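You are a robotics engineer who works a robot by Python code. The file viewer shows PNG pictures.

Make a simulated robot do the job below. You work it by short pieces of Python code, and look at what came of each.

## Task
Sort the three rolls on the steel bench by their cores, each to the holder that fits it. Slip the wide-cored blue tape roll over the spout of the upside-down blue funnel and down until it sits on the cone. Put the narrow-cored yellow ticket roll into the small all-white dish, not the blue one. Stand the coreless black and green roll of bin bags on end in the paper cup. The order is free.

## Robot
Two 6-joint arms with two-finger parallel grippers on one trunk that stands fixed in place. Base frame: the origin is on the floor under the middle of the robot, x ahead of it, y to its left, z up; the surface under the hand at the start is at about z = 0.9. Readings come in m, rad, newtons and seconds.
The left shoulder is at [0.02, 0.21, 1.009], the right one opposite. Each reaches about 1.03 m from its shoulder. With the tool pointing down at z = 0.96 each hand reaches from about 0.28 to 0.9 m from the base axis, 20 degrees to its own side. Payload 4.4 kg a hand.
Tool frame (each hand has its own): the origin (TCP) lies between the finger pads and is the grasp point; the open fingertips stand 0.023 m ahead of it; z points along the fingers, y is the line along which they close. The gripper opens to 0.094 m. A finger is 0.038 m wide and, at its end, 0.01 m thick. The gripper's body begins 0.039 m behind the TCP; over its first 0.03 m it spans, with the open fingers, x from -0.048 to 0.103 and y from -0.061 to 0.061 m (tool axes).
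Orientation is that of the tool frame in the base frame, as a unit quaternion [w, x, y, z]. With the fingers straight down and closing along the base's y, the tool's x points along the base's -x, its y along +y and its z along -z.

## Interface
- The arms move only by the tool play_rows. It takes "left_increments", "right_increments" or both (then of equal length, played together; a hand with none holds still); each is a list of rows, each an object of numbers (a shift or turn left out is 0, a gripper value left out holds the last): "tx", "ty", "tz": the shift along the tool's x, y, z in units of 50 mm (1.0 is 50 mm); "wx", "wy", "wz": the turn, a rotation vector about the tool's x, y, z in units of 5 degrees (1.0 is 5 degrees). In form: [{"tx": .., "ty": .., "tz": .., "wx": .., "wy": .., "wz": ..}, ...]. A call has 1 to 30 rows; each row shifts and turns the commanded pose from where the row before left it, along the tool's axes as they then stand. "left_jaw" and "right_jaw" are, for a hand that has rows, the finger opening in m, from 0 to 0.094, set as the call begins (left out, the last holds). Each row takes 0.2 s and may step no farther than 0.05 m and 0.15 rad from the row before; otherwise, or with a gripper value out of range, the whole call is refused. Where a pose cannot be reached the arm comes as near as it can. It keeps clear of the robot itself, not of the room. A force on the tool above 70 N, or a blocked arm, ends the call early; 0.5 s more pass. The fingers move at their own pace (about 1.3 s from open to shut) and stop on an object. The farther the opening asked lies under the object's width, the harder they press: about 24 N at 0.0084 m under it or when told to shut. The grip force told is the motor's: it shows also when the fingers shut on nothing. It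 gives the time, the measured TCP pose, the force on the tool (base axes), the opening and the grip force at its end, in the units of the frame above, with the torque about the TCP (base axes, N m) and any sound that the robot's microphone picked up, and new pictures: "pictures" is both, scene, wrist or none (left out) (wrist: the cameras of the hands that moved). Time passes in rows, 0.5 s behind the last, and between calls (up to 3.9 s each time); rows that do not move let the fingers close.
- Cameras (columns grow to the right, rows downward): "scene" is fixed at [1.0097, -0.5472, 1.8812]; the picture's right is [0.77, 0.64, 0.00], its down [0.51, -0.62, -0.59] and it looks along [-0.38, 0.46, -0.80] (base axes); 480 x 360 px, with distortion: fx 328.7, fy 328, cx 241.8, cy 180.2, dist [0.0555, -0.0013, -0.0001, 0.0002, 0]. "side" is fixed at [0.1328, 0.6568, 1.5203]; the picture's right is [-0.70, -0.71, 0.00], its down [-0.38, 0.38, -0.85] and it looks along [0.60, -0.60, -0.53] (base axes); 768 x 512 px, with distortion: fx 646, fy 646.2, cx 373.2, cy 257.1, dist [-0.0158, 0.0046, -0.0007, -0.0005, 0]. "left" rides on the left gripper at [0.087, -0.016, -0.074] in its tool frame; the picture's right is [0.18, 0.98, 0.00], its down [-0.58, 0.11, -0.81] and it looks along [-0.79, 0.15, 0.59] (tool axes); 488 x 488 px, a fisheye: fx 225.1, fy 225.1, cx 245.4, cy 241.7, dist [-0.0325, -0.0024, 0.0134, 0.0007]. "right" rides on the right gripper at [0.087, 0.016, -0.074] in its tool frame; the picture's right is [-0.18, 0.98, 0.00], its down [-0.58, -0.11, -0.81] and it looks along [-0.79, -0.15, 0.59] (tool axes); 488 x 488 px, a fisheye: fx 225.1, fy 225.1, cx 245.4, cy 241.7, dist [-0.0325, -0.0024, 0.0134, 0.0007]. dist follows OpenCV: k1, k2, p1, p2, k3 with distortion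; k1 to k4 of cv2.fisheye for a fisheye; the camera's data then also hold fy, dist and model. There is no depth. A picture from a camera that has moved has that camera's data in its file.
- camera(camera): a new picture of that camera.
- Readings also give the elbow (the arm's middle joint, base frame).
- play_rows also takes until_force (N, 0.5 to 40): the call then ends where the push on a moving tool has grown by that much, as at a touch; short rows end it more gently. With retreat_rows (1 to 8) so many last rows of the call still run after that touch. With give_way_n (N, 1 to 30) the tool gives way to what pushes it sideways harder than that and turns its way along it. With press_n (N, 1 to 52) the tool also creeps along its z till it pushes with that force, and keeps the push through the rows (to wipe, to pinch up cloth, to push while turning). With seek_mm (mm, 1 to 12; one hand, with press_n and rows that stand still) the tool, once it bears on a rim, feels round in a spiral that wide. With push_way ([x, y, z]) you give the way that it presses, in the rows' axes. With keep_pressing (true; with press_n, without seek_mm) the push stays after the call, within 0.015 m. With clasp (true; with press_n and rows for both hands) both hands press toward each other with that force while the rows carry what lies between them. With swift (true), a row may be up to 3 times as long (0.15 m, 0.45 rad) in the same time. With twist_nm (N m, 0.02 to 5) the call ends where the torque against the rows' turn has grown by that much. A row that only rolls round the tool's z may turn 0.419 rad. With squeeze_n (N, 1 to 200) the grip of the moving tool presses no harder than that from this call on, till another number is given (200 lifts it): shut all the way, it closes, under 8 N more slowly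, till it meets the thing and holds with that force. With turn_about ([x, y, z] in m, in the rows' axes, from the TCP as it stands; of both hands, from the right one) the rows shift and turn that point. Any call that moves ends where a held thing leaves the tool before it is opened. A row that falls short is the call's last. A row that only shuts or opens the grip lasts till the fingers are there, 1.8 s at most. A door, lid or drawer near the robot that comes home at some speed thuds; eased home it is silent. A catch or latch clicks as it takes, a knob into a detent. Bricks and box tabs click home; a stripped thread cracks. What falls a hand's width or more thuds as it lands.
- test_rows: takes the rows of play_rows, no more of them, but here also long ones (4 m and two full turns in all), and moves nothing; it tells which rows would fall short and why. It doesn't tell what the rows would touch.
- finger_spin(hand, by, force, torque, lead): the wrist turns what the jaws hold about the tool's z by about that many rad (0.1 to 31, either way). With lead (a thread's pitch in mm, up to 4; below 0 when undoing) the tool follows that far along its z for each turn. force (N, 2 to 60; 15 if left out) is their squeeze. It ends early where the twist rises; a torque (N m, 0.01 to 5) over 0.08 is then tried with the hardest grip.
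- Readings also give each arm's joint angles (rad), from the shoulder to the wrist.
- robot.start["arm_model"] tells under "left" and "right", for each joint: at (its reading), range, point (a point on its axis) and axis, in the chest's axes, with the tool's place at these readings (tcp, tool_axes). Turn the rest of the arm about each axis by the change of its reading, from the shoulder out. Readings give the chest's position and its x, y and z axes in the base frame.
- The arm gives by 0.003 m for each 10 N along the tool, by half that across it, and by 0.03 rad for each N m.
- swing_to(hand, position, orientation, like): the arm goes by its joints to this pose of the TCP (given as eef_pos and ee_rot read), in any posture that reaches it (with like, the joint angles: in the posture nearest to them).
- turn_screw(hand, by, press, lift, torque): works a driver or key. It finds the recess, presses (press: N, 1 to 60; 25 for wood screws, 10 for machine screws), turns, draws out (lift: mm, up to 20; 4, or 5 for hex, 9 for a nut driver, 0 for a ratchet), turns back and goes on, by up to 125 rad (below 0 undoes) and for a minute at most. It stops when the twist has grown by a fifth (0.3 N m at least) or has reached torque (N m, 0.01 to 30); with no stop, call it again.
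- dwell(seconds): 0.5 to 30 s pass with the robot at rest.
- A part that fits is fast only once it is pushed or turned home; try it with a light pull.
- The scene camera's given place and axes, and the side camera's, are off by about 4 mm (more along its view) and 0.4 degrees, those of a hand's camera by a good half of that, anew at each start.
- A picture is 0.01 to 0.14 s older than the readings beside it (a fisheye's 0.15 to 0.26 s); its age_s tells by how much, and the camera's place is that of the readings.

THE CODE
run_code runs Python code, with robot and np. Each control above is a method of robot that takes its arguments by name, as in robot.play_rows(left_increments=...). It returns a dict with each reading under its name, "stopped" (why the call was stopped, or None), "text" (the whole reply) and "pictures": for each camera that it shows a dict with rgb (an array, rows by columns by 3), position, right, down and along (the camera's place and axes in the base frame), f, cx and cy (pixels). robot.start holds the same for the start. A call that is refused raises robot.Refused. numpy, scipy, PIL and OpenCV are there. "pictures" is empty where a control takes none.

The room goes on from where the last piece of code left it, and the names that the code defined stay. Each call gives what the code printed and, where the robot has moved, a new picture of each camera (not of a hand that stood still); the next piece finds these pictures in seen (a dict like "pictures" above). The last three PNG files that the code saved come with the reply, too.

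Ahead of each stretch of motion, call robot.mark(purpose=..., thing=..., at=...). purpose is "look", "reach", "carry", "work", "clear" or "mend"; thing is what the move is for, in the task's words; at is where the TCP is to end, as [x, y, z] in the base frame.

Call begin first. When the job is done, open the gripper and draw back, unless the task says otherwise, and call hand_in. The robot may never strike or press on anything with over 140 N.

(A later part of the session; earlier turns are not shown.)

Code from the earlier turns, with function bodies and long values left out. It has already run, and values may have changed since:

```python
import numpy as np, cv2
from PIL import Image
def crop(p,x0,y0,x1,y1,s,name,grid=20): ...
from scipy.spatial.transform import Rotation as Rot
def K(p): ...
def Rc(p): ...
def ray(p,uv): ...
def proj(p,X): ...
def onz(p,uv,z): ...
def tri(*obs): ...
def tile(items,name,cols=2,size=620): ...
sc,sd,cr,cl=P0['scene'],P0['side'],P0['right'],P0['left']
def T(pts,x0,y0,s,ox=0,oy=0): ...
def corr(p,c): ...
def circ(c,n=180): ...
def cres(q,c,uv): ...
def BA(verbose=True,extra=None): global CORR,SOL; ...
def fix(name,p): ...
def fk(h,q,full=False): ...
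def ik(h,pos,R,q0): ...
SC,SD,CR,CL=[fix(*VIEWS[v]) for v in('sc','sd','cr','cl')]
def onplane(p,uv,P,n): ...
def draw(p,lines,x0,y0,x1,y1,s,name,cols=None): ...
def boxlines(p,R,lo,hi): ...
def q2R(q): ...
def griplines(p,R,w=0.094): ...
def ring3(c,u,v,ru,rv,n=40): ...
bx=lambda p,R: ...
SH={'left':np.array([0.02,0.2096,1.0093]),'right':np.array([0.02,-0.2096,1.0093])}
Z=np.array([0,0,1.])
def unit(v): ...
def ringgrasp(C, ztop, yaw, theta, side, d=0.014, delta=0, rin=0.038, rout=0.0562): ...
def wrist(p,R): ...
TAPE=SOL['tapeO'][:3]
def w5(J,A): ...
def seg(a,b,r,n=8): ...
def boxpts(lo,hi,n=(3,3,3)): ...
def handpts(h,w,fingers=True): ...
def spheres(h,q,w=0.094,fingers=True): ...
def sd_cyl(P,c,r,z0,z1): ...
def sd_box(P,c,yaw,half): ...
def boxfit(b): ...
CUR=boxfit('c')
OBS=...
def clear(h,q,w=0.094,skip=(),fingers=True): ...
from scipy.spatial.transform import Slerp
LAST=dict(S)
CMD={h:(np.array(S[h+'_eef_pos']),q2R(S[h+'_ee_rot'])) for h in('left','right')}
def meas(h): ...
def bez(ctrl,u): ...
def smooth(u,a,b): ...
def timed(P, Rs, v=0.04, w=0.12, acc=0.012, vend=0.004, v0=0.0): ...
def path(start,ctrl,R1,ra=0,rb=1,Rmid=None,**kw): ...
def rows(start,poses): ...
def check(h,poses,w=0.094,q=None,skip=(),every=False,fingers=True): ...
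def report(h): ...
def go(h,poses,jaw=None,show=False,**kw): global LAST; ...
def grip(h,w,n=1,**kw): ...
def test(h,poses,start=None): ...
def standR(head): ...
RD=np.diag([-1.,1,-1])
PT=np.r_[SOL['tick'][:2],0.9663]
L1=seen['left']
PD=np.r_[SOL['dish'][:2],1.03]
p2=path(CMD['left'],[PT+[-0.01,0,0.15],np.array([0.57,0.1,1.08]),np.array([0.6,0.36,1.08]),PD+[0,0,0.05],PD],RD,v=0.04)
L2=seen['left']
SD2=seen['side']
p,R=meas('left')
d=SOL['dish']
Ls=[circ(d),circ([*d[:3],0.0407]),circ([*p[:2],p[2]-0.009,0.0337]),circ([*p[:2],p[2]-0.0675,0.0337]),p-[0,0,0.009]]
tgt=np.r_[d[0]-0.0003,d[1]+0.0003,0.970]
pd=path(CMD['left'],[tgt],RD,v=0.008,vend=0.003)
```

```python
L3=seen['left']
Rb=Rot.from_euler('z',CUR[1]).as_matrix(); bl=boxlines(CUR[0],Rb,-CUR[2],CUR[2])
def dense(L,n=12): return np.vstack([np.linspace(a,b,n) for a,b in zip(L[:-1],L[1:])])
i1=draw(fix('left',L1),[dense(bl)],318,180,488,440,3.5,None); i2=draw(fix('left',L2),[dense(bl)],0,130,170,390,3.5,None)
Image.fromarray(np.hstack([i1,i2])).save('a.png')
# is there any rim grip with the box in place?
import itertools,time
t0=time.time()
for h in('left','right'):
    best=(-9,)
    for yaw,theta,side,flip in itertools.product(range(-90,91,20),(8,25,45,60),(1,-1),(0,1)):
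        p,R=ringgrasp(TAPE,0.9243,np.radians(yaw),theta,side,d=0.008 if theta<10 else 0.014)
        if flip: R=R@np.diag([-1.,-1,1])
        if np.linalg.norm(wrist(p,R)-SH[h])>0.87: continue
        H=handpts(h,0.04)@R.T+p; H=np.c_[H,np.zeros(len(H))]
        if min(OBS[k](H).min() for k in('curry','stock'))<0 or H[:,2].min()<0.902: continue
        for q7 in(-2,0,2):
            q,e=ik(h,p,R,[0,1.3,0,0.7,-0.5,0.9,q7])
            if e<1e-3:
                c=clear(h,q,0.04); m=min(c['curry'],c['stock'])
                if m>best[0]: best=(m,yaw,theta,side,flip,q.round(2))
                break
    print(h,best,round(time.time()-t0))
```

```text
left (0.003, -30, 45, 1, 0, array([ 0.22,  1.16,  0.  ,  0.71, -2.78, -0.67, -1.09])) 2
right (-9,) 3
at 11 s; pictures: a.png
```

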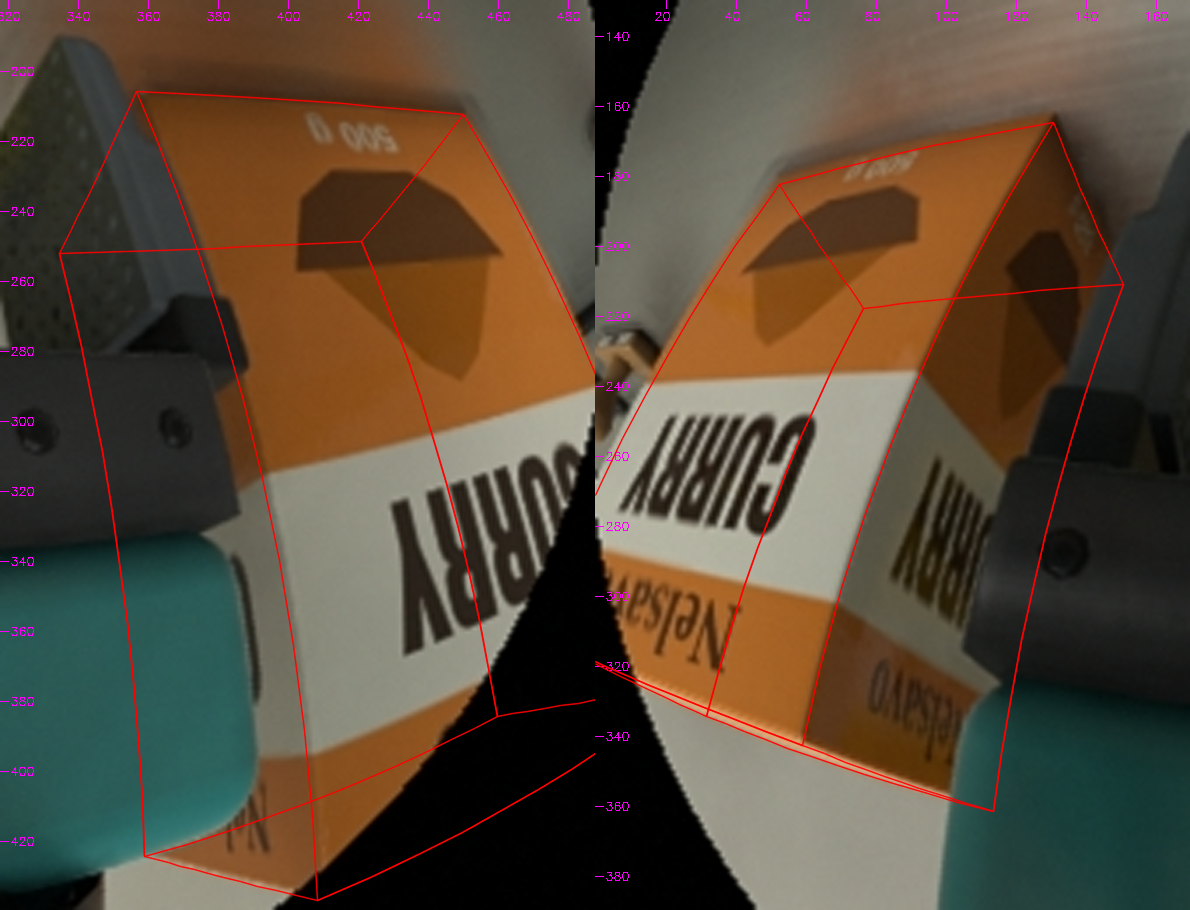

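```python
ub=Rb[:,0]; RBX=np.c_[np.cross(ub,-Z),ub,-Z]; PBX=np.r_[CUR[0][:2],1.08]
p0=CMD['left'][0]
pL1=path(CMD['left'],[p0+[0,0,0.16],np.array([0.69,0.37,1.2]),np.r_[PBX[:2],1.2]+[-0.02,0.02,0],np.r_[PBX[:2],1.165],PBX],RBX,0.1,0.8,v=0.04)
qL1=check('left',pL1,0.094,skip=('ticket',)); test('left',pL1)
PH=np.array([0.715,0.44,1.19])
pL2=path((PBX,RBX),[PBX+[0,0,0.09],np.array([0.76,0.28,1.19]),PH],RBX,v=0.035)
qL2=check('left',pL2,0.079,qL1,skip=('ticket','curry'))
def heldbox(p): return (CUR[0]+p-PBX,CUR[1],CUR[2])
DISHT=lambda P:sd_cyl(P,SOL['dish'],0.046,0.9,0.968)
OBS['dish']=DISHT; OBS.pop('ticket',None)
for k in('dish','stock','bluedish'):
    print(k,min(OBS[k](np.c_[boxpts(-CUR[2],CUR[2],(4,8,6))@Rb.T+heldbox(p)[0],np.zeros(192)]).min() for p,R in pL2).round(3))
TH=58; DD=0.0155
PG,RG=ringgrasp(TAPE,0.9243,np.radians(8),TH,-1,d=DD); print(PG)
PPRE=PG+[-0.012,-0.006,0.045]
qpre,e=ik('right',PPRE,RG,[0,1.4,0,0.7,-1.4,0.4,-1.8]); print(qpre.round(2),e)
def jpath(h,start,qs,end,**kw):
    u=np.linspace(0,1,300); Q=bez(qs,u); F=[fk(h,q) for q in Q]
    P=np.array([f[0] for f in F]); Rs=Rot.from_matrix([f[1] for f in F])
    P=P+np.outer(1-u,start[0]-P[0])+np.outer(u,end[0]-P[-1])
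    e0=(Rot.from_matrix(start[1])*Rs[0].inv()).as_rotvec(); e1=(Rot.from_matrix(end[1])*Rs[-1].inv()).as_rotvec()
    return timed(P,Rot.from_rotvec(np.outer(1-u,e0)+np.outer(u,e1))*Rs,**kw)
qr=np.array(LAST['right_joint angles']); qmid,e=ik('right',PPRE+[-0.06,-0.05,0.09],RG,qpre); print(qmid.round(2),e)
pR1=jpath('right',CMD['right'],[qr,qmid,qpre],(PPRE,RG),v=0.045,w=0.14)
CUR0=CUR; OBS['curry']=lambda P:sd_box(P,*heldbox(PH))
qR1=check('right',pR1,0.045,every=True); test('right',pR1+path((PPRE,RG),[PG+[0,0,0.02],PG],RG)[-1:])
def armarm(qa,qb):
    A_=np.vstack(spheres('left',qa)); B_=np.vstack(spheres('right',qb)); return (np.linalg.norm(A_[:,None,:3]-B_[None,:,:3],axis=2)-A_[:,None,3]-B_[None,:,3]).min()
print(armarm(qL2,qR1),armarm(qL1,qr))
check('right',path((PPRE,RG),[PG+[0,0,0.02],PG],RG),0.045,qR1,every=True)
```

```text
left 20 rows; ikerr 0.0 max dq 0.11 min elbow 0.79 end q [-0.2   0.9   0.    0.91 -0.35  1.41 -1.09] {'curry': (0.006, 16), 'dish': (0.016, 0)}
every row is in reach
left 12 rows; ikerr 0.0 max dq 0.07 min elbow 0.76 end q [ 0.04  0.7   0.    0.83 -0.35  1.6  -1.41] {}
dish 0.031
stock 0.126
bluedish 0.114
[0.92550161 0.20465067 0.93710106]
[-0.49  1.4   0.    0.74 -1.42  0.48 -1.82] 3.472456432425878e-14
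[-0.48  1.06  0.    1.24 -1.72  0.48 -1.49] 9.230321496015581e-10
0 [ 0.633 -0.196  1.262] [-0.37  0.48  0.    1.26 -0.34  1.53  0.38] 0.0 {}
1 [ 0.643 -0.194  1.257] [-0.37  0.5   0.    1.26 -0.38  1.5   0.33] 0.0 {}
2 [ 0.657 -0.19   1.251] [-0.37  0.52  0.    1.25 -0.43  1.46  0.26] 0.0 {}
3 [ 0.675 -0.184  1.243] [-0.38  0.55  0.    1.25 -0.49  1.41  0.17] 0.0 {}
4 [ 0.694 -0.177  1.236] [-0.38  0.57  0.    1.25 -0.56  1.36  0.08] 0.0 {}
5 [ 0.711 -0.169  1.229] [-0.39  0.6   0.    1.25 -0.62  1.32 -0.01] 0.0 {}
6 [ 0.728 -0.159  1.222] [-0.39  0.63  0.    1.24 -0.68  1.27 -0.1 ] 0.0 {}
7 [ 0.744 -0.149  1.216] [-0.4   0.66  0.    1.24 -0.74  1.22 -0.18] 0.0 {}
8 [ 0.76  -0.137  1.21 ] [-0.41  0.69  0.    1.23 -0.8   1.17 -0.27] 0.0 {}
9 [ 0.775 -0.125  1.203] [-0.41  0.72  0.    1.22 -0.85  1.13 -0.35] 0.0 {}
10 [ 0.789 -0.111  1.196] [-0.42  0.75  0.    1.22 -0.91  1.08 -0.44] 0.0 {}
11 [ 0.802 -0.096  1.189] [-0.42  0.78  0.    1.21 -0.96  1.04 -0.52] 0.0 {}
12 [ 0.815 -0.08   1.182] [-0.43  0.81  0.    1.2  -1.01  1.   -0.6 ] 0.0 {}
13 [ 0.826 -0.063  1.174] [-0.43  0.84  0.    1.19 -1.07  0.95 -0.68] 0.0 {}
14 [ 0.837 -0.045  1.165] [-0.44  0.87  0.    1.18 -1.12  0.91 -0.77] 0.0 {}
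15 [ 0.847 -0.026  1.156] [-0.44  0.9   0.    1.17 -1.16  0.87 -0.85] 0.0 {}
16 [ 0.857 -0.007  1.146] [-0.45  0.93  0.    1.15 -1.21  0.83 -0.93] 0.0 {}
17 [0.865 0.013 1.135] [-0.45  0.97  0.    1.14 -1.26  0.78 -1.02] 0.0 {}
18 [0.873 0.034 1.123] [-0.46  1.    0.    1.12 -1.3   0.74 -1.1 ] 0.0 {}
19 [0.879 0.056 1.11 ] [-0.46  1.04  0.    1.09 -1.34  0.7  -1.19] 0.0 {}
20 [0.885 0.079 1.096] [-0.47  1.08  0.    1.07 -1.38  0.66 -1.28] 0.0 {}
21 [0.891 0.102 1.08 ] [-0.47  1.12  0.    1.04 -1.42  0.62 -1.37] 0.0 {}
22 [0.895 0.124 1.063] [-0.48  1.17  0.    1.   -1.44  0.58 -1.46] 0.0 {}
23 [0.899 0.145 1.046] [-0.48  1.21  0.    0.96 -1.46  0.55 -1.55] 0.0 {}
24 [0.902 0.163 1.03 ] [-0.48  1.26  0.    0.92 -1.47  0.52 -1.63] 0.0 {}
25 [0.906 0.178 1.013] [-0.49  1.31  0.    0.87 -1.47  0.5  -1.7 ] 0.0 {}
26 [0.909 0.189 0.999] [-0.49  1.35  0.    0.81 -1.46  0.49 -1.76] 0.0 {}
27 [0.912 0.196 0.988] [-0.49  1.38  0.    0.77 -1.44  0.48 -1.8 ] 0.0 {}
28 [0.914 0.199 0.982] [-0.49  1.4   0.    0.74 -1.42  0.48 -1.82] 0.0 {}
right 29 rows; ikerr 0.0 max dq 0.09 min elbow 0.74 end q [-0.49  1.4   0.    0.74 -1.42  0.48 -1.82] {}
every row is in reach
0.22176335942677927 0.25688457528354347
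0 [0.917 0.201 0.973] [-0.49  1.44  0.    0.69 -1.38  0.49 -1.86] 0.0 {}
1 [0.923 0.203 0.957] [-0.49  1.5   0.    0.59 -1.32  0.49 -1.94] 0.0 {'table': 0.028}
2 [0.925 0.204 0.944] [-0.49  1.54  0.    0.53 -1.29  0.5  -1.97] 0.0 {'table': 0.016}
3 [0.926 0.205 0.937] [-0.48  1.55  0.    0.53 -1.3   0.49 -1.96] 0.0 {'table': 0.009}
right 4 rows; ikerr 0.0 max dq 0.1 min elbow 0.53 end q [-0.48  1.55  0.    0.53 -1.3   0.49 -1.96] {'table': (0.009, 3), 'bluedish': (0.034, 3)}
at 11 s; pictures: scene, side
```

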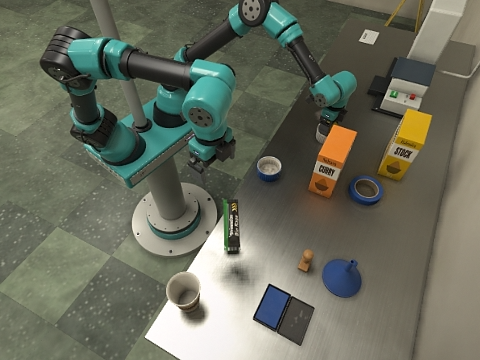

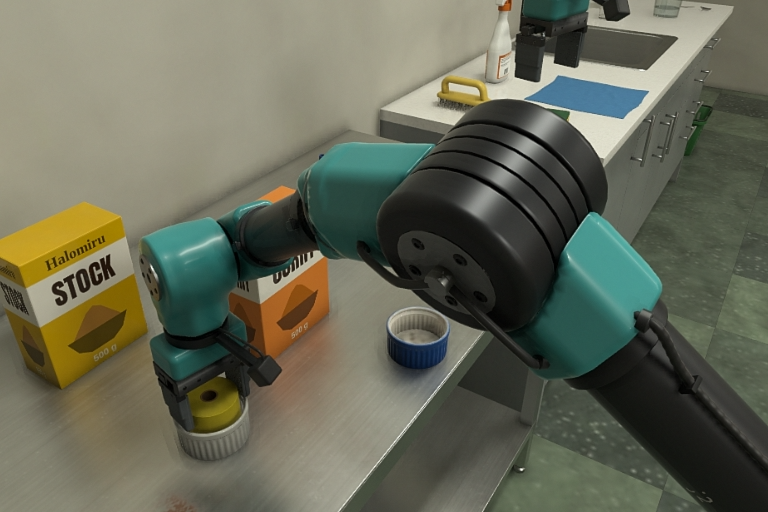

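```python
def path(start,ctrl,R1,ra=0,rb=1,Rmid=None,head=None,tail=None,**kw):
    u=np.linspace(0,1,400); P=bez([start[0] if head is None else head]+list(ctrl),u); f=smooth(u,ra,rb) if (ra,rb)!=(0,1) else u
    if head is not None: P=np.vstack([np.linspace(start[0],head,60)[:-1],P]); f=np.r_[np.zeros(59),f]
    if tail is not None: P=np.vstack([P,np.linspace(P[-1],tail,60)[1:]]); f=np.r_[f,np.ones(59)]
    Rl_=[start[1]]+(Rmid or [])+[R1]
    return timed(P,Slerp(np.linspace(0,1,len(Rl_)),Rot.from_matrix(Rl_))(f),**kw)
CMD['left']=(np.r_[tgt[:2],0.9748],RD)
OBS['curry']=lambda P:sd_box(P,*CUR)
p0=CMD['left'][0]
pL1=path(CMD['left'],[p0+[0,0,0.17],np.array([0.71,0.33,1.21]),np.r_[PBX[:2],1.2],np.r_[PBX[:2],1.145]],RBX,0.05,0.85,head=p0+[0,0,0.025],tail=PBX,v=0.04,acc=0.012,vend=0.003)
check('left',pL1,0.094)
robot.mark(purpose='clear',thing='yellow ticket roll',at=p0.tolist())
grip('left',0.094)
robot.mark(purpose='reach',thing='curry box that blocks the blue tape roll',at=PBX.tolist())
r=go('left',pL1)
```

```text
left 21 rows; ikerr 0.0 max dq 0.11 min elbow 0.67 end q [-0.2   0.9   0.    0.91 -0.35  1.41 -1.09] {'curry': (0.008, 17), 'dish': (0.001, 0)}
left t 12.2 pos [0.6717 0.3997 0.9748] err mm [-0.9  2.1  0. ] deg [ 0.   -0.11  0.  ] F [0.0, 0.5, 0.4] T [0.01, 0.0, -0.04] grip 0.0936 0.0 q [0.096, 0.646, 0.0, 1.518, -0.421, 0.983, 0.14] stopped None
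left t 16.8 pos [0.784  0.2093 1.0803] err mm [-1.9 -0.4  0.3] deg [-0.25  0.05  0.01] F [-0.2, 0.6, 0.0] T [0.0, 0.02, 0.0] grip 0.0936 0.1 q [-0.197, 0.899, 0.0, 0.915, -0.344, 1.41, -1.093] stopped None
at 17 s; pictures: scene, left, side
```

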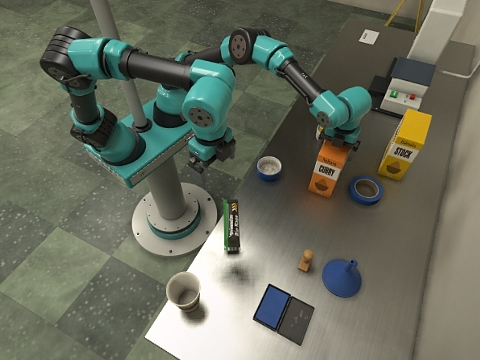

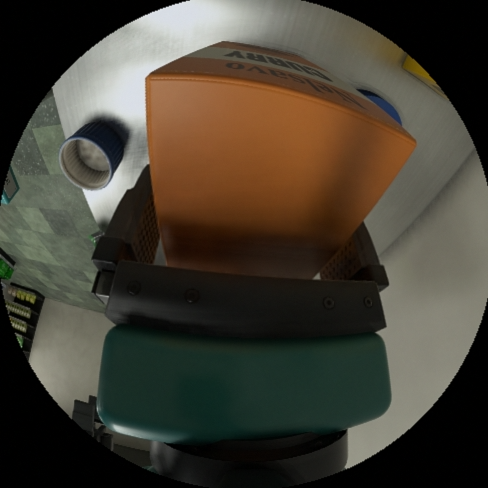

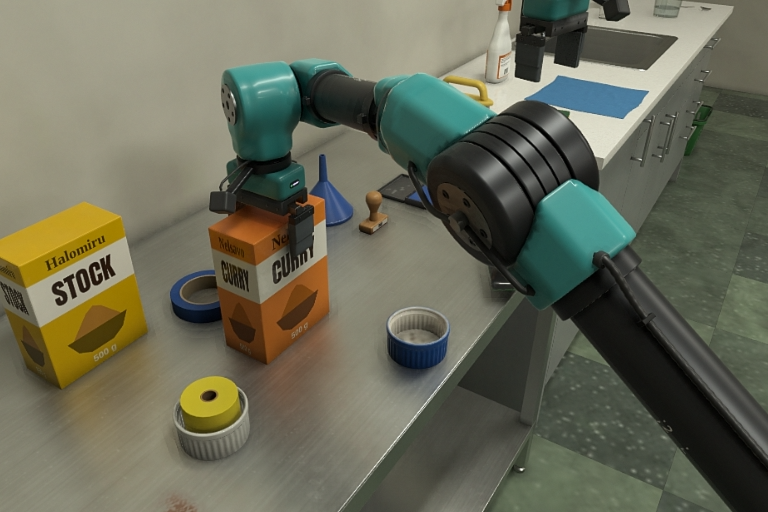

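```python
grip('left',0.06)
PBX_meas=meas('left')
if 0.072<LAST['left_grip_width']<0.083 and LAST['left_grip_force']>15:
    pL2=path(CMD['left'],[PBX+[0,0,0.09],np.array([0.76,0.28,1.19]),PH],RBX,v=0.032,acc=0.008)
    robot.mark(purpose='carry',thing='curry box that blocks the blue tape roll',at=PH.tolist())
    r=go('left',pL2)
```

```text
left t 17.6 pos [0.7839 0.2094 1.0806] err mm [-2.  -0.3  0.6] deg [-0.25  0.05  0.01] F [0.6, 0.3, 0.8] T [0.07, 0.03, -0.02] grip 0.0741 23.7 q [-0.197, 0.899, 0.0, 0.913, -0.344, 1.41, -1.093] stopped None
left t 20.0 pos [0.7397 0.3571 1.1883] err mm [0. 0. 0.] deg [0. 0. 0.] F [0.3, -0.6, -0.4] T [0.05, -0.02, 0.03] grip 0.0602 0.1 q [-0.07, 0.738, 0.0, 0.829, -0.346, 1.599, -1.295] stopped stopped in row 10 (left hand): the held thing left the tool; the commanded pose is now the measured one
t: 20.0
left_eef_pos: [0.7397, 0.3571, 1.1883]
left_ee_rot: [0.001, 0.629, 0.778, -0.001]
left_ft_force: [0.3, -0.6, -0.4]
left_torque: [0.05, -0.02, 0.03]
left_grip_width: 0.0602
left_grip_force: 0.1
left_joint angles: [-0.07, 0.738, 0.0, 0.829, -0.346, 1.599, -1.295]
left_elbow: [0.3667, 0.2956, 1.3129]
right_eef_pos: [0.6289, -0.1967, 1.2638]
right_ee_rot: [0.0, 0.001, 1.0, 0.0]
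right_ft_force: [-0.2, -0.2, 1.6]
right_torque: [0.01, 0.0, -0.01]
right_grip_width: 0.0942
right_grip_force: 0.0
right_joint angles: [-0.363, 0.476, 0.0, 1.255, -0.326, 1.541, 0.394]
right_elbow: [0.253, -0.2616, 1.4109]
left joints allow a turn about the tool's z of: [1.571, -4.189]
chest position: [0.0, 0.0, 1.0093]
chest axes: [[1.0, 0.0002, -0.0001], [-0.0002, 1.0, 0.0001], [0.0001, -0.0001, 1.0]]
stopped in row 10 (left hand): the held thing left the tool; the commanded pose is now the measured one
at 20 s; pictures: scene, left, side
```

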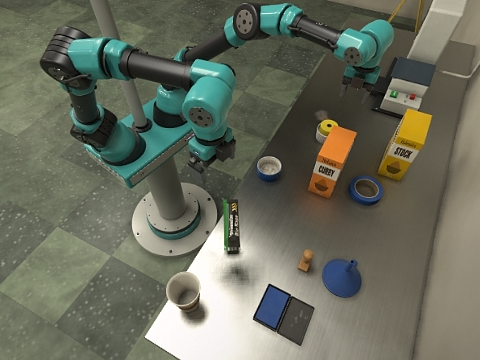

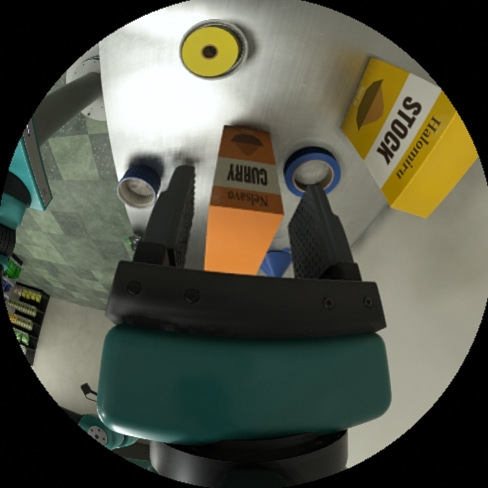

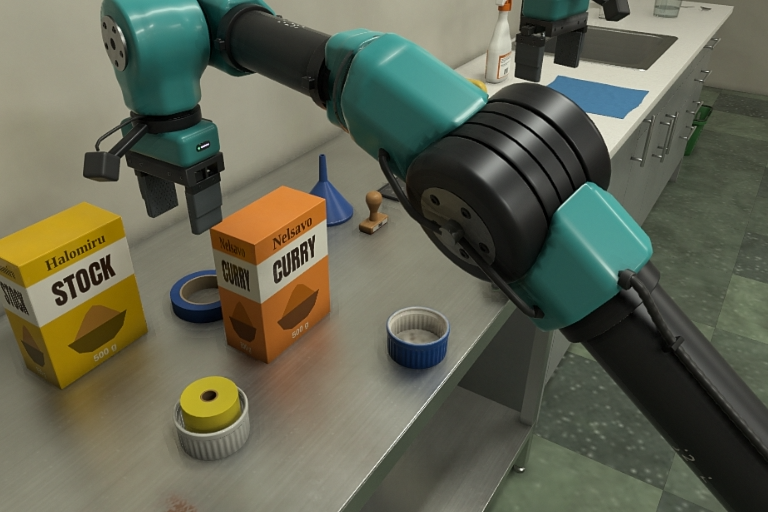

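```python
L4=seen['left']; SD4=seen['side']; SC4=seen['scene']
i1=draw(fix('side',SD4),[dense(bl)],190,170,350,380,4.5,None); i2=draw(fix('scene',SC4),[dense(bl)],295,110,375,215,9,None)
Image.fromarray(np.hstack([i1,i2])).save('a.png')
draw(fix('left',L4),[dense(bl),circ(SOL['tapeO']),circ(SOL['tapeI']),circ(SOL['dish'])],160,10,360,290,4,'b.png');
print(r['text'])
```

```text
t: 20.0
left_eef_pos: [0.7397, 0.3571, 1.1883]
left_ee_rot: [0.001, 0.629, 0.778, -0.001]
left_ft_force: [0.3, -0.6, -0.4]
left_torque: [0.05, -0.02, 0.03]
left_grip_width: 0.0602
left_grip_force: 0.1
left_joint angles: [-0.07, 0.738, 0.0, 0.829, -0.346, 1.599, -1.295]
left_elbow: [0.3667, 0.2956, 1.3129]
right_eef_pos: [0.6289, -0.1967, 1.2638]
right_ee_rot: [0.0, 0.001, 1.0, 0.0]
right_ft_force: [-0.2, -0.2, 1.6]
right_torque: [0.01, 0.0, -0.01]
right_grip_width: 0.0942
right_grip_force: 0.0
right_joint angles: [-0.363, 0.476, 0.0, 1.255, -0.326, 1.541, 0.394]
right_elbow: [0.253, -0.2616, 1.4109]
left joints allow a turn about the tool's z of: [1.571, -4.189]
chest position: [0.0, 0.0, 1.0093]
chest axes: [[1.0, 0.0002, -0.0001], [-0.0002, 1.0, 0.0001], [0.0001, -0.0001, 1.0]]
stopped in row 10 (left hand): the held thing left the tool; the commanded pose is now the measured one
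at 20 s; pictures: a.png, b.png
```

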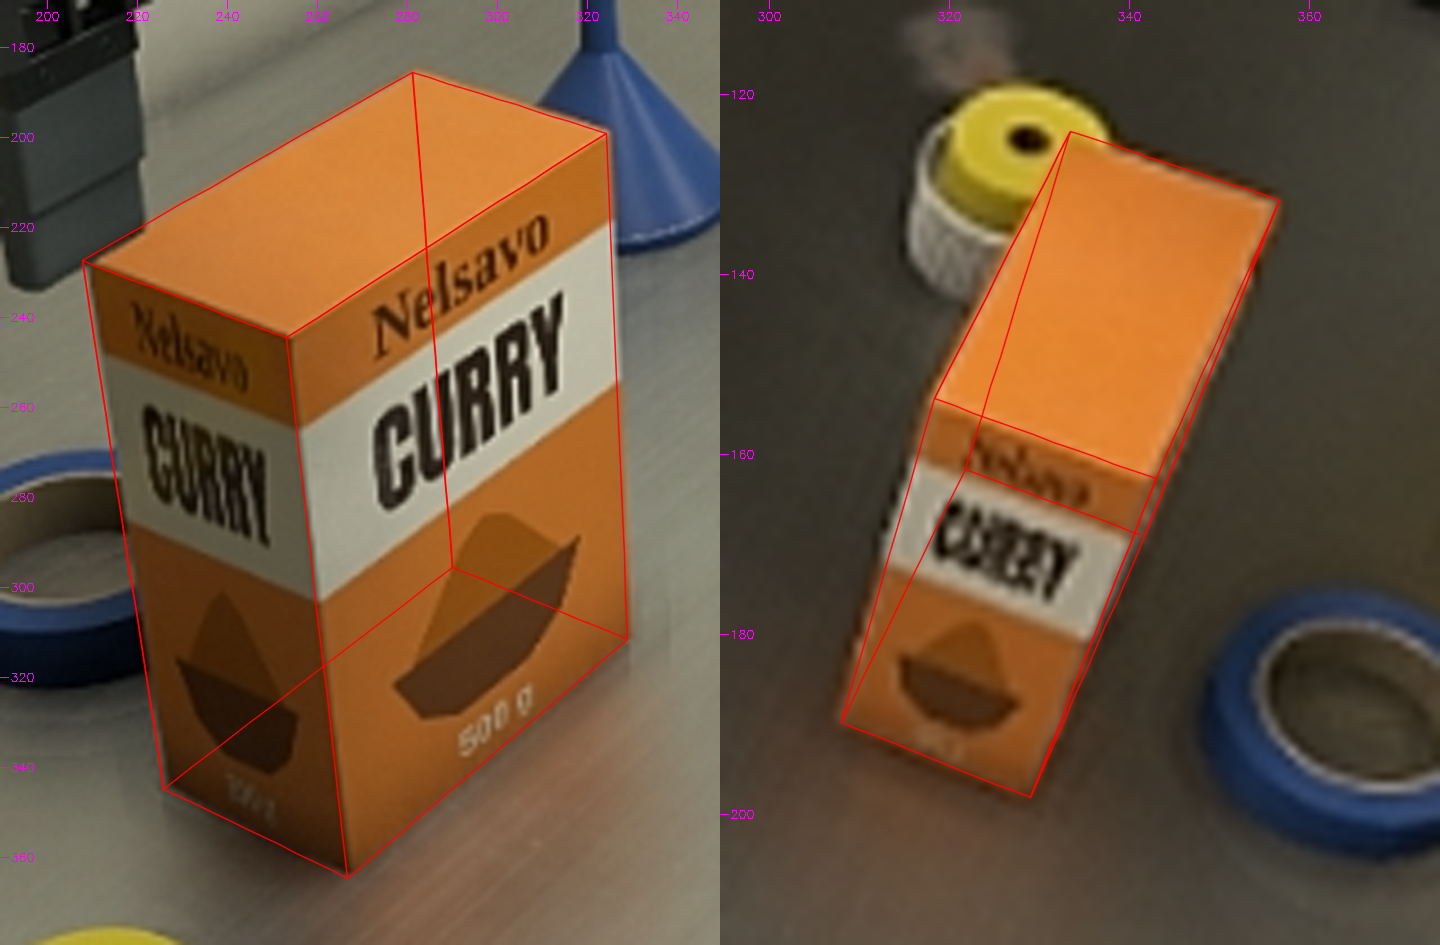

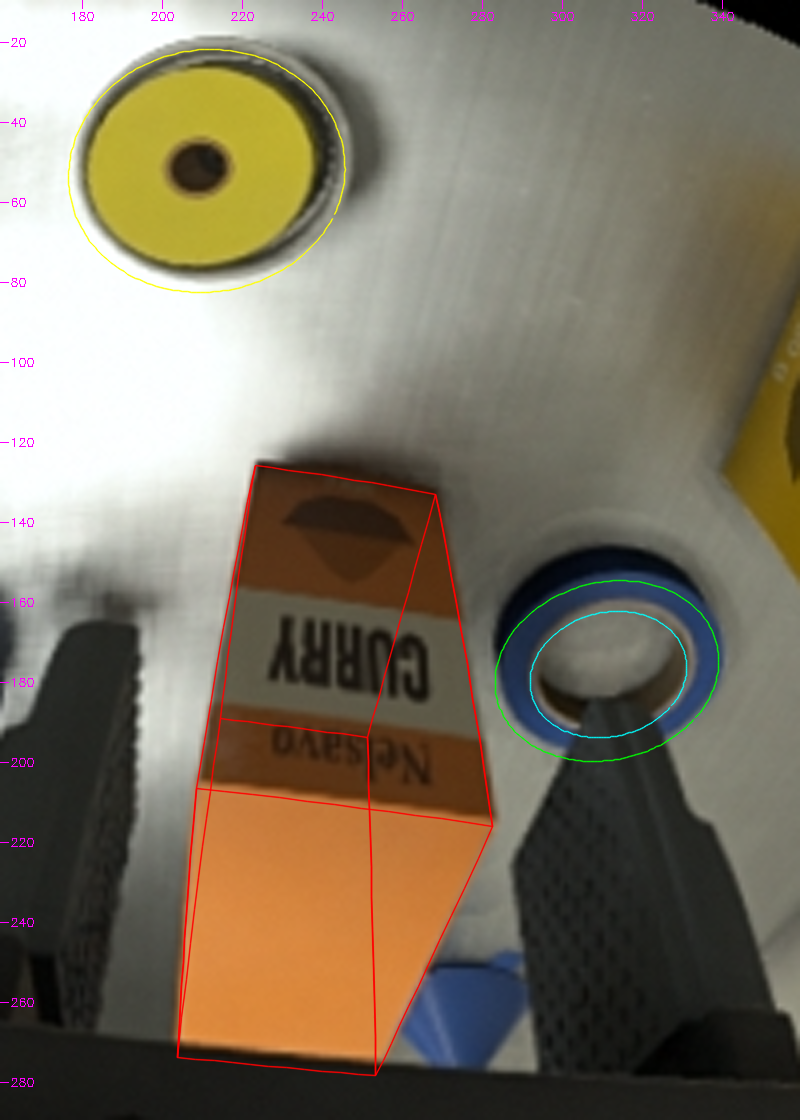

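```python
def shift(a,b,x0,y0,x1,y1):
    A=cv2.cvtColor(np.ascontiguousarray(a['rgb'][y0:y1,x0:x1]),cv2.COLOR_RGB2GRAY).astype(np.float32); B=cv2.cvtColor(np.ascontiguousarray(b['rgb'][y0:y1,x0:x1]),cv2.COLOR_RGB2GRAY).astype(np.float32)
    W=np.eye(2,3,dtype=np.float32); cc,W=cv2.findTransformECC(A,B,W,cv2.MOTION_TRANSLATION,(3,200,1e-6),None,3); return W[:,2].round(2),round(cc,3)
for nm,b in(('curry text',(268,232,320,286)),('curry bowl',(272,280,322,340)),('curry side',(218,255,252,295)),('stock',(45,250,120,310)),('blue dish',(385,305,450,368))):
    print(nm,shift(sd,SD4,*b))
for nm,b in(('curry',(314,162,340,192)),('stock',(385,145,415,175))): print('scene',nm,shift(sc,SC4,*b))
X=np.array([0.75,0.19,1.03])
for dv in np.eye(3)*0.001: print((proj(SD,X+dv)-proj(SD,X)).round(2),(proj(SC,X+dv)-proj(SC,X)).round(2))
```

```text
curry text (array([ 0.78, -0.28], dtype=float32), 0.989)
curry bowl (array([ 0.76, -0.44], dtype=float32), 0.958)
curry side (array([ 0.67, -0.52], dtype=float32), 0.989)
stock (array([ 0.  , -0.01], dtype=float32), 0.998)
blue dish (array([-0.01, -0.04], dtype=float32), 0.983)
scene curry (array([-0.32,  0.52], dtype=float32), 0.979)
scene stock (array([0.04, 0.01], dtype=float32), 0.997)
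[-0.45 -0.27] [0.25 0.14]
[-0.55  0.27] [ 0.16 -0.17]
[-0.04 -0.6 ] [ 0.06 -0.19]
at 20 s; pictures: none, as the robot has not moved
```

```python
def cyl_lines(a,b,r):
    u=unit(b-a); v=unit(np.cross(u,[0.3,0.5,0.81])); w=np.cross(u,v)
    return [ring3(a,v,w,r,r),ring3(b,v,w,r,r)]
def armlines(h,q,pm):
    p,R,J,A=fk(h,q,True); off=pm-p; J=[j+off for j in J]; W=w5(J,A); u=unit(J[5]-W); a5=unit(W-J[4])
    return cyl_lines(J[5]-u*0.035,J[5]+u*0.04,0.038)+cyl_lines(W-u*0.035,W+u*0.035,0.036)+cyl_lines(W-a5*0.06,W-a5*0.2,0.028)+cyl_lines(J[5]+R[:,2]*0.02,J[5]+R[:,2]*0.07,0.036)
cols=[(255,0,0)]*2+[(0,255,0)]*2+[(255,255,0)]*2+[(255,0,255)]*2
Ls=armlines('left',LAST['left_joint angles'],meas('left')[0])
draw(fix('side',SD4),Ls,60,0,440,240,3.3,'a.png',cols)
Ls=armlines('left',[0.066,0.599,0.0,1.456,-0.394,1.096,0.117],np.array([0.6721,0.3973,1.0306]))
draw(fix('side',SD2),Ls,100,100,420,400,3.3,'b.png',cols)
Ls=armlines('right',LAST['right_joint angles'],meas('right')[0])
draw(fix('scene',SC4),Ls,100,30,260,190,6,'c.png',cols);
```

```text
at 20 s; pictures: a.png, b.png, c.png
```

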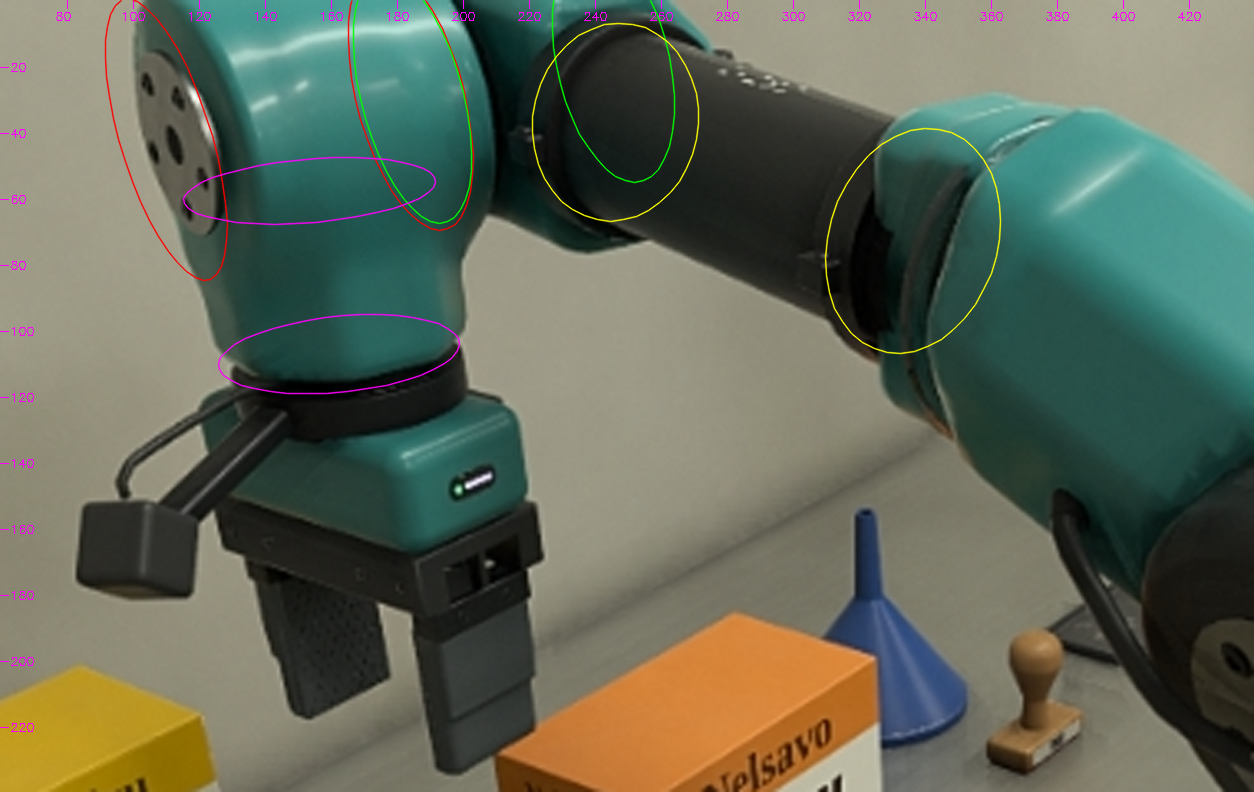

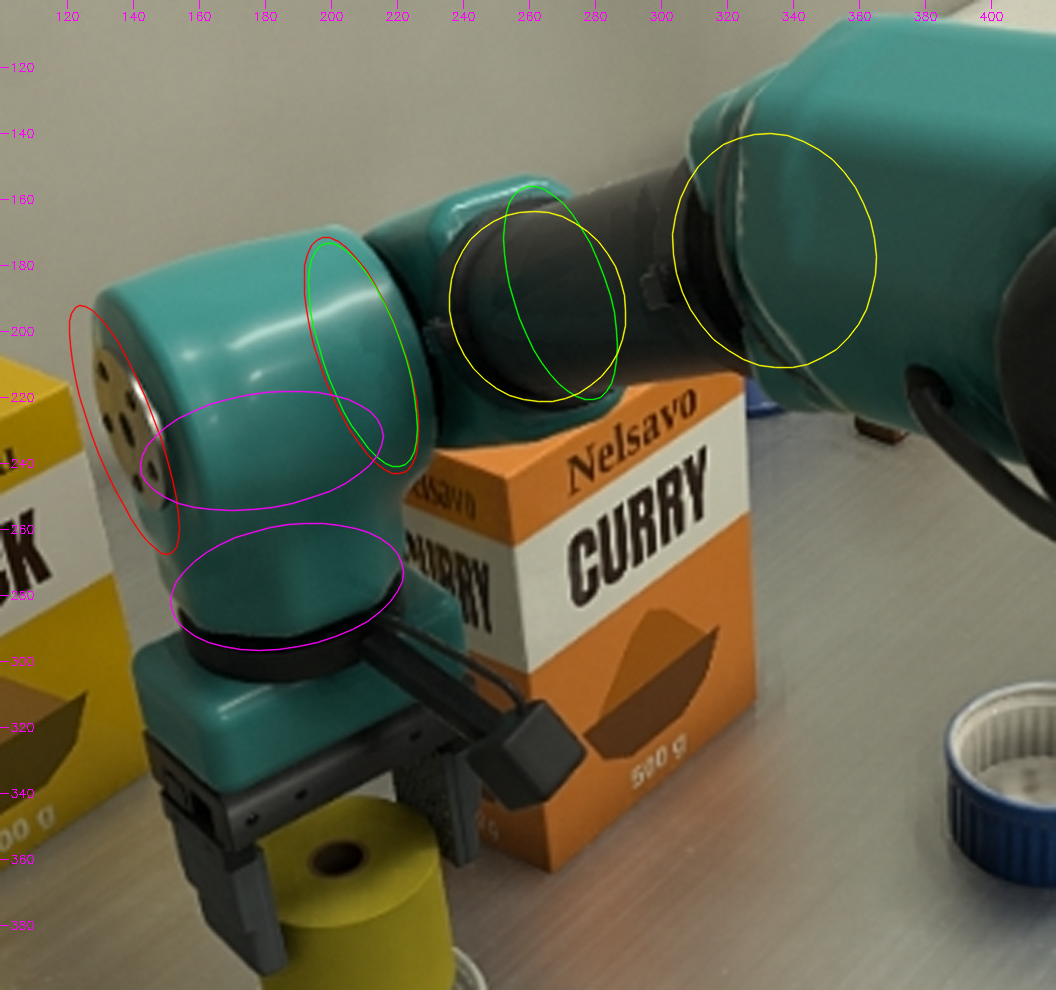

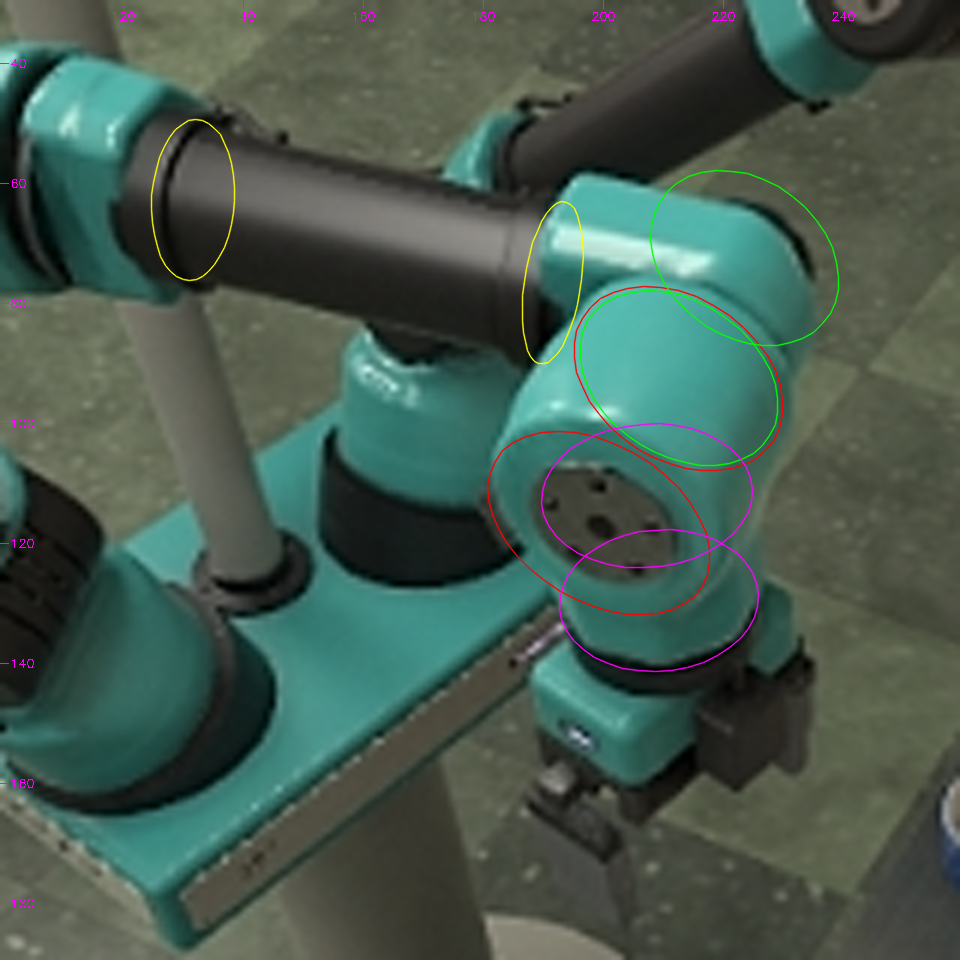

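```python
CUR=(CUR0[0]+[-0.0002,-0.0015,0],CUR0[1],CUR0[2]); OBS['curry']=lambda P:sd_box(P,*CUR)
def cylpts(a,b,r,na=16,nl=4):
    u=unit(b-a); v=unit(np.cross(u,[0.3,0.5,0.81])); w=np.cross(u,v); an=np.linspace(0,2*np.pi,na,endpoint=False)
    ring=np.outer(np.cos(an),v)*r+np.outer(np.sin(an),w)*r
    return np.vstack([a+(b-a)*t+ring for t in np.linspace(0,1,nl)]+[a+ring*0.5,b+ring*0.5])
_HP={}
def handpts(h,w,fingers=True):
    if (h,w,fingers) in _HP: return _HP[(h,w,fingers)]
    cy=0.016 if h=='right' else -0.016
    cam=boxpts((-.016,-.016,-.026),(.016,.016,.002)); Rm=np.array([[0.18*np.sign(-cy),0.98,0],[-0.58,0.11*np.sign(-cy),-0.81],[-0.79,0.15*np.sign(-cy),0.59]])
    P=[boxpts((-.027,-.047,-.092),(.027,.047,-.039),(5,9,5)),boxpts((-.048,-.017,-.088),(-.027,.017,-.049)),cam@Rm+[0.087,cy,-0.074],np.linspace([0.03,0,-0.105],[0.09,cy,-0.105],5)]
    if fingers:
        for s in(1,-1): P+=[boxpts((-.019,s*w/2,-.039),(.019,s*(w/2+.014),0.0),(5,2,5)),boxpts((-.018,s*w/2,0),(.018,s*(w/2+.010),0.0225),(7,2,5))]
    _HP[(h,w,fingers)]=np.vstack(P); return _HP[(h,w,fingers)]
def spheres(h,q,w=0.094,fingers=True):
    p,R,J,A=fk(h,q,True); W=w5(J,A); u=unit(J[5]-W); a5=unit(W-J[4])
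    s=seg(J[1],J[3],0.05)+seg(J[3],J[4],0.062,4)+seg(J[4],W,0.030,16)
    H=np.vstack([handpts(h,w,fingers)@R.T+p,cylpts(J[5]-u*0.042,J[5]+u*0.037,0.041,20,6),cylpts(W-u*0.03,W+u*0.03,0.038),cylpts(W-a5*0.06,W,0.038),cylpts(J[5],J[5]+R[:,2]*0.087,0.037,20,6)])
    return np.array(s),np.c_[H,np.zeros(len(H))]
t0=time.time(); found=[]
for h in('left','right'):
    for yaw,theta,side,flip,delta in itertools.product(range(-100,101,10),(15,25,35,45,55,65),(1,-1),(0,1),(-15,0,15,30)):
        p,R=ringgrasp(TAPE,0.9243,np.radians(yaw),theta,side,d=0.012,delta=delta)
        if flip: R=R@np.diag([-1.,-1,1])
        wr=wrist(p,R)
        if np.linalg.norm(wr-SH[h])>0.865: continue
        H=np.vstack([np.c_[handpts(h,0.04)@R.T+p,np.zeros(len(handpts(h,0.04)))],seg(wr,p-R[:,2]*0.09,0.036,5)])
        if min(OBS[k](H).min() for k in('curry','stock'))<0.003 or H[:,2].min()<0.902: continue
        for seed in([0,1.3,0,0.7,-0.5,0.9,-2],[0,1.3,0,0.7,-0.5,0.9,2],[0,1.3,0,0.7,-2.3,-0.7,-1],[0,1.3,0,0.7,2.3,-0.7,1],[0,1.3,0,0.7,-1.5,0.7,-1.5],[0,1.3,0,0.7,1.5,0.7,1.5]):
            q,e=ik(h,p,R,seed)
            if e<5e-4:
                c=clear(h,q,0.04); found.append((min(c['curry'],c['stock'],c['dish']),h,yaw,theta,side,flip,delta,tuple(q.round(2)),c['curry'],c['stock']))
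    print(h,round(time.time()-t0))
for f in sorted(set(found),key=lambda a:-a[0])[:25]: print(f[:7],np.array(f[7]),f[8:])
```

```text
left 19
right 19
(0.009, 'left', -80, 55, -1, 0, 0) [ 0.25  1.33  0.    0.41 -2.52 -1.44 -1.78] (0.009, 0.014)
(0.007, 'left', -20, 55, 1, 0, 0) [ 0.18  1.03  0.    1.16 -1.96 -0.22 -1.77] (0.01, 0.007)
(0.007, 'left', -30, 55, 1, 0, -15) [ 0.16  1.04  0.    1.16 -1.81 -0.21 -2.23] (0.007, 0.007)
(0.004, 'left', -60, 45, -1, 1, -15) [ 0.22  1.26  0.    0.52 -2.64 -1.28  1.82] (0.004, 0.024)
(0.004, 'left', -60, 45, -1, 0, -15) [ 0.22  1.26  0.    0.52 -2.64 -1.28 -1.32] (0.004, 0.024)
(0.003, 'left', 40, 55, -1, 0, 15) [-0.15  1.35  0.    0.71 -1.48  1.04 -1.73] (0.003, 0.113)
(-0.001, 'left', -30, 65, 1, 0, -15) [0.11 1.09 0.   0.8  0.91 0.38 1.43] (-0.001, 0.006)
(-0.002, 'left', -20, 65, 1, 0, 0) [0.11 1.07 0.   0.85 0.89 0.31 1.75] (-0.002, 0.008)
(-0.004, 'left', 50, 55, -1, 0, 0) [-0.14  1.36  0.    0.66 -1.44  1.03 -1.47] (-0.004, 0.102)
(-0.009, 'left', 60, 65, -1, 0, -15) [-0.12  1.39  0.    0.68 -1.68  1.1  -0.99] (-0.009, 0.094)
(-0.009, 'left', -70, 65, -1, 0, -15) [ 0.26  1.28  0.    0.61 -2.3  -1.33 -1.61] (0.006, 0.014)
(-0.01, 'left', -30, 25, -1, 0, -15) [-0.03  1.29  0.    0.32  0.09  1.28  2.65] (-0.01, 0.039)
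(-0.01, 'left', -80, 65, -1, 0, 0) [ 0.27  1.33  0.    0.47 -2.34 -1.44 -1.86] (0.01, 0.01)
(-0.011, 'left', 50, 65, -1, 0, 0) [-0.12  1.34  0.    0.78 -1.71  1.05 -1.25] (-0.011, 0.102)
(-0.02, 'left', -30, 65, 1, 0, -15) [ 0.14  1.05  0.    1.2  -1.23 -0.34 -2.78] (-0.02, 0.006)
(-0.023, 'left', -10, 25, 1, 0, 0) [-0.01  1.25  0.    0.45 -0.29  1.02  3.  ] (-0.023, 0.013)
(-0.023, 'left', -20, 35, 1, 0, 0) [ 0.02  1.18  0.    0.59 -0.12  0.8   2.73] (-0.023, 0.007)
(-0.023, 'left', -20, 35, 1, 1, 0) [ 0.02  1.18  0.    0.59 -0.12  0.8  -0.41] (-0.023, 0.007)
(-0.026, 'left', -40, 35, 1, 0, -15) [ 0.01  1.21  0.    0.55 -0.1   0.77  2.29] (-0.026, 0.007)
(-0.026, 'left', 20, 15, 1, 0, 0) [-0.05  1.24  0.    0.51 -0.48  1.18 -2.65] (-0.026, 0.015)
(-0.026, 'left', -40, 35, 1, 1, -15) [ 0.01  1.21  0.    0.55 -0.1   0.77 -0.85] (-0.026, 0.007)
(-0.027, 'left', -20, 65, 1, 0, 0) [ 0.12  1.03  0.    1.23 -1.08 -0.29 -2.62] (-0.027, 0.008)
(-0.029, 'left', -20, 55, 1, 0, 0) [0.06 1.07 0.   0.86 0.33 0.35 2.3 ] (-0.029, 0.007)
(-0.031, 'left', -20, 45, 1, 0, 0) [0.04 1.1  0.   0.79 0.02 0.53 2.61] (-0.031, 0.007)
(-0.031, 'left', -20, 45, 1, 1, 0) [ 0.04  1.1   0.    0.79  0.02  0.53 -0.53] (-0.031, 0.007)
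at 20 s; pictures: none, as the robot has not moved
```

```python
def evalg(yaw,theta,delta,d=0.015,w=0.04,seed=(-0.15,1.35,0,0.7,-1.5,1.04,-1.7)):
    p,R=ringgrasp(TAPE,0.9243,np.radians(yaw),theta,-1,d=d,delta=delta); q,e=ik('left',p,R,seed)
    a,b=spheres('left',q,w); nh=len(handpts('left',w))
    a2,b2=spheres('left',q,w,False)
    return q,e,OBS['curry'](a).min(),OBS['curry'](b[:nh]).min(),OBS['curry'](b[nh:]).min(),min(OBS['table'](a2).min(),OBS['table'](b2).min()),OBS['bluedish'](a).min()
for theta in(50,55,60,65):
  for delta in(0,10,20,30):
    out=[]
    for yaw in range(25,75,3):
        q,e,c1,c2,c3,tb,bd=evalg(yaw,theta,delta)
        if e<2e-4 and q[3]>0.42: out.append((min(c1,c2,c3),yaw,q,c1,c2,c3,tb,bd))
    if out:
        o=max(out,key=lambda a:a[0]); print(theta,delta,'yaw',o[1],o[2].round(2),'forearm/hand/wrist/table/bluedish',np.round(o[3:],3))
```

```text
50 0 yaw 49 [-0.14  1.38  0.    0.58 -1.3   1.03 -1.6 ] forearm/hand/wrist/table/bluedish [-0.004  0.028 -0.001  0.033  0.068]
50 10 yaw 43 [-0.15  1.41  0.    0.52 -1.3   1.08 -1.82] forearm/hand/wrist/table/bluedish [0.006 0.028 0.004 0.03  0.058]
50 20 yaw 37 [-0.16  1.41  0.    0.54 -1.35  1.1  -1.97] forearm/hand/wrist/table/bluedish [0.012 0.027 0.01  0.026 0.056]
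50 30 yaw 31 [-0.16  1.39  0.    0.64 -1.45  1.11 -2.06] forearm/hand/wrist/table/bluedish [0.015 0.021 0.015 0.017 0.061]
55 0 yaw 52 [-0.14  1.42  0.    0.55 -1.4   1.07 -1.52] forearm/hand/wrist/table/bluedish [0.    0.029 0.005 0.027 0.052]
55 10 yaw 46 [-0.15  1.43  0.    0.53 -1.41  1.09 -1.72] forearm/hand/wrist/table/bluedish [0.006 0.028 0.01  0.024 0.049]
55 20 yaw 40 [-0.15  1.41  0.    0.59 -1.47  1.1  -1.85] forearm/hand/wrist/table/bluedish [0.01  0.027 0.014 0.021 0.051]
55 30 yaw 37 [-0.16  1.49  0.    0.46 -1.48  1.16 -2.07] forearm/hand/wrist/table/bluedish [0.02  0.027 0.021 0.013 0.026]
60 0 yaw 52 [-0.13  1.39  0.    0.65 -1.55  1.07 -1.38] forearm/hand/wrist/table/bluedish [-0.004  0.027 -0.001  0.02   0.053]
60 10 yaw 49 [-0.14  1.47  0.    0.49 -1.5   1.12 -1.66] forearm/hand/wrist/table/bluedish [0.007 0.029 0.014 0.017 0.031]
60 20 yaw 43 [-0.14  1.42  0.    0.6  -1.56  1.12 -1.77] forearm/hand/wrist/table/bluedish [0.008 0.027 0.012 0.014 0.041]
60 30 yaw 40 [-0.15  1.47  0.    0.51 -1.59  1.16 -1.96] forearm/hand/wrist/table/bluedish [0.015 0.028 0.021 0.006 0.025]
65 0 yaw 55 [-0.13  1.45  0.    0.54 -1.61  1.12 -1.37] forearm/hand/wrist/table/bluedish [-0.     0.03   0.005  0.005  0.027]
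65 10 yaw 49 [-0.13  1.42  0.    0.64 -1.65  1.11 -1.5 ] forearm/hand/wrist/table/bluedish [-0.001  0.027  0.002  0.003  0.039]
65 20 yaw 46 [-0.13  1.45  0.    0.57 -1.65  1.14 -1.71] forearm/hand/wrist/table/bluedish [ 0.006  0.028  0.01  -0.001  0.027]
65 30 yaw 43 [-0.14  1.48  0.    0.52 -1.68  1.16 -1.89] forearm/hand/wrist/table/bluedish [ 0.011  0.029  0.016 -0.007  0.015]
at 20 s; pictures: none, as the robot has not moved
```

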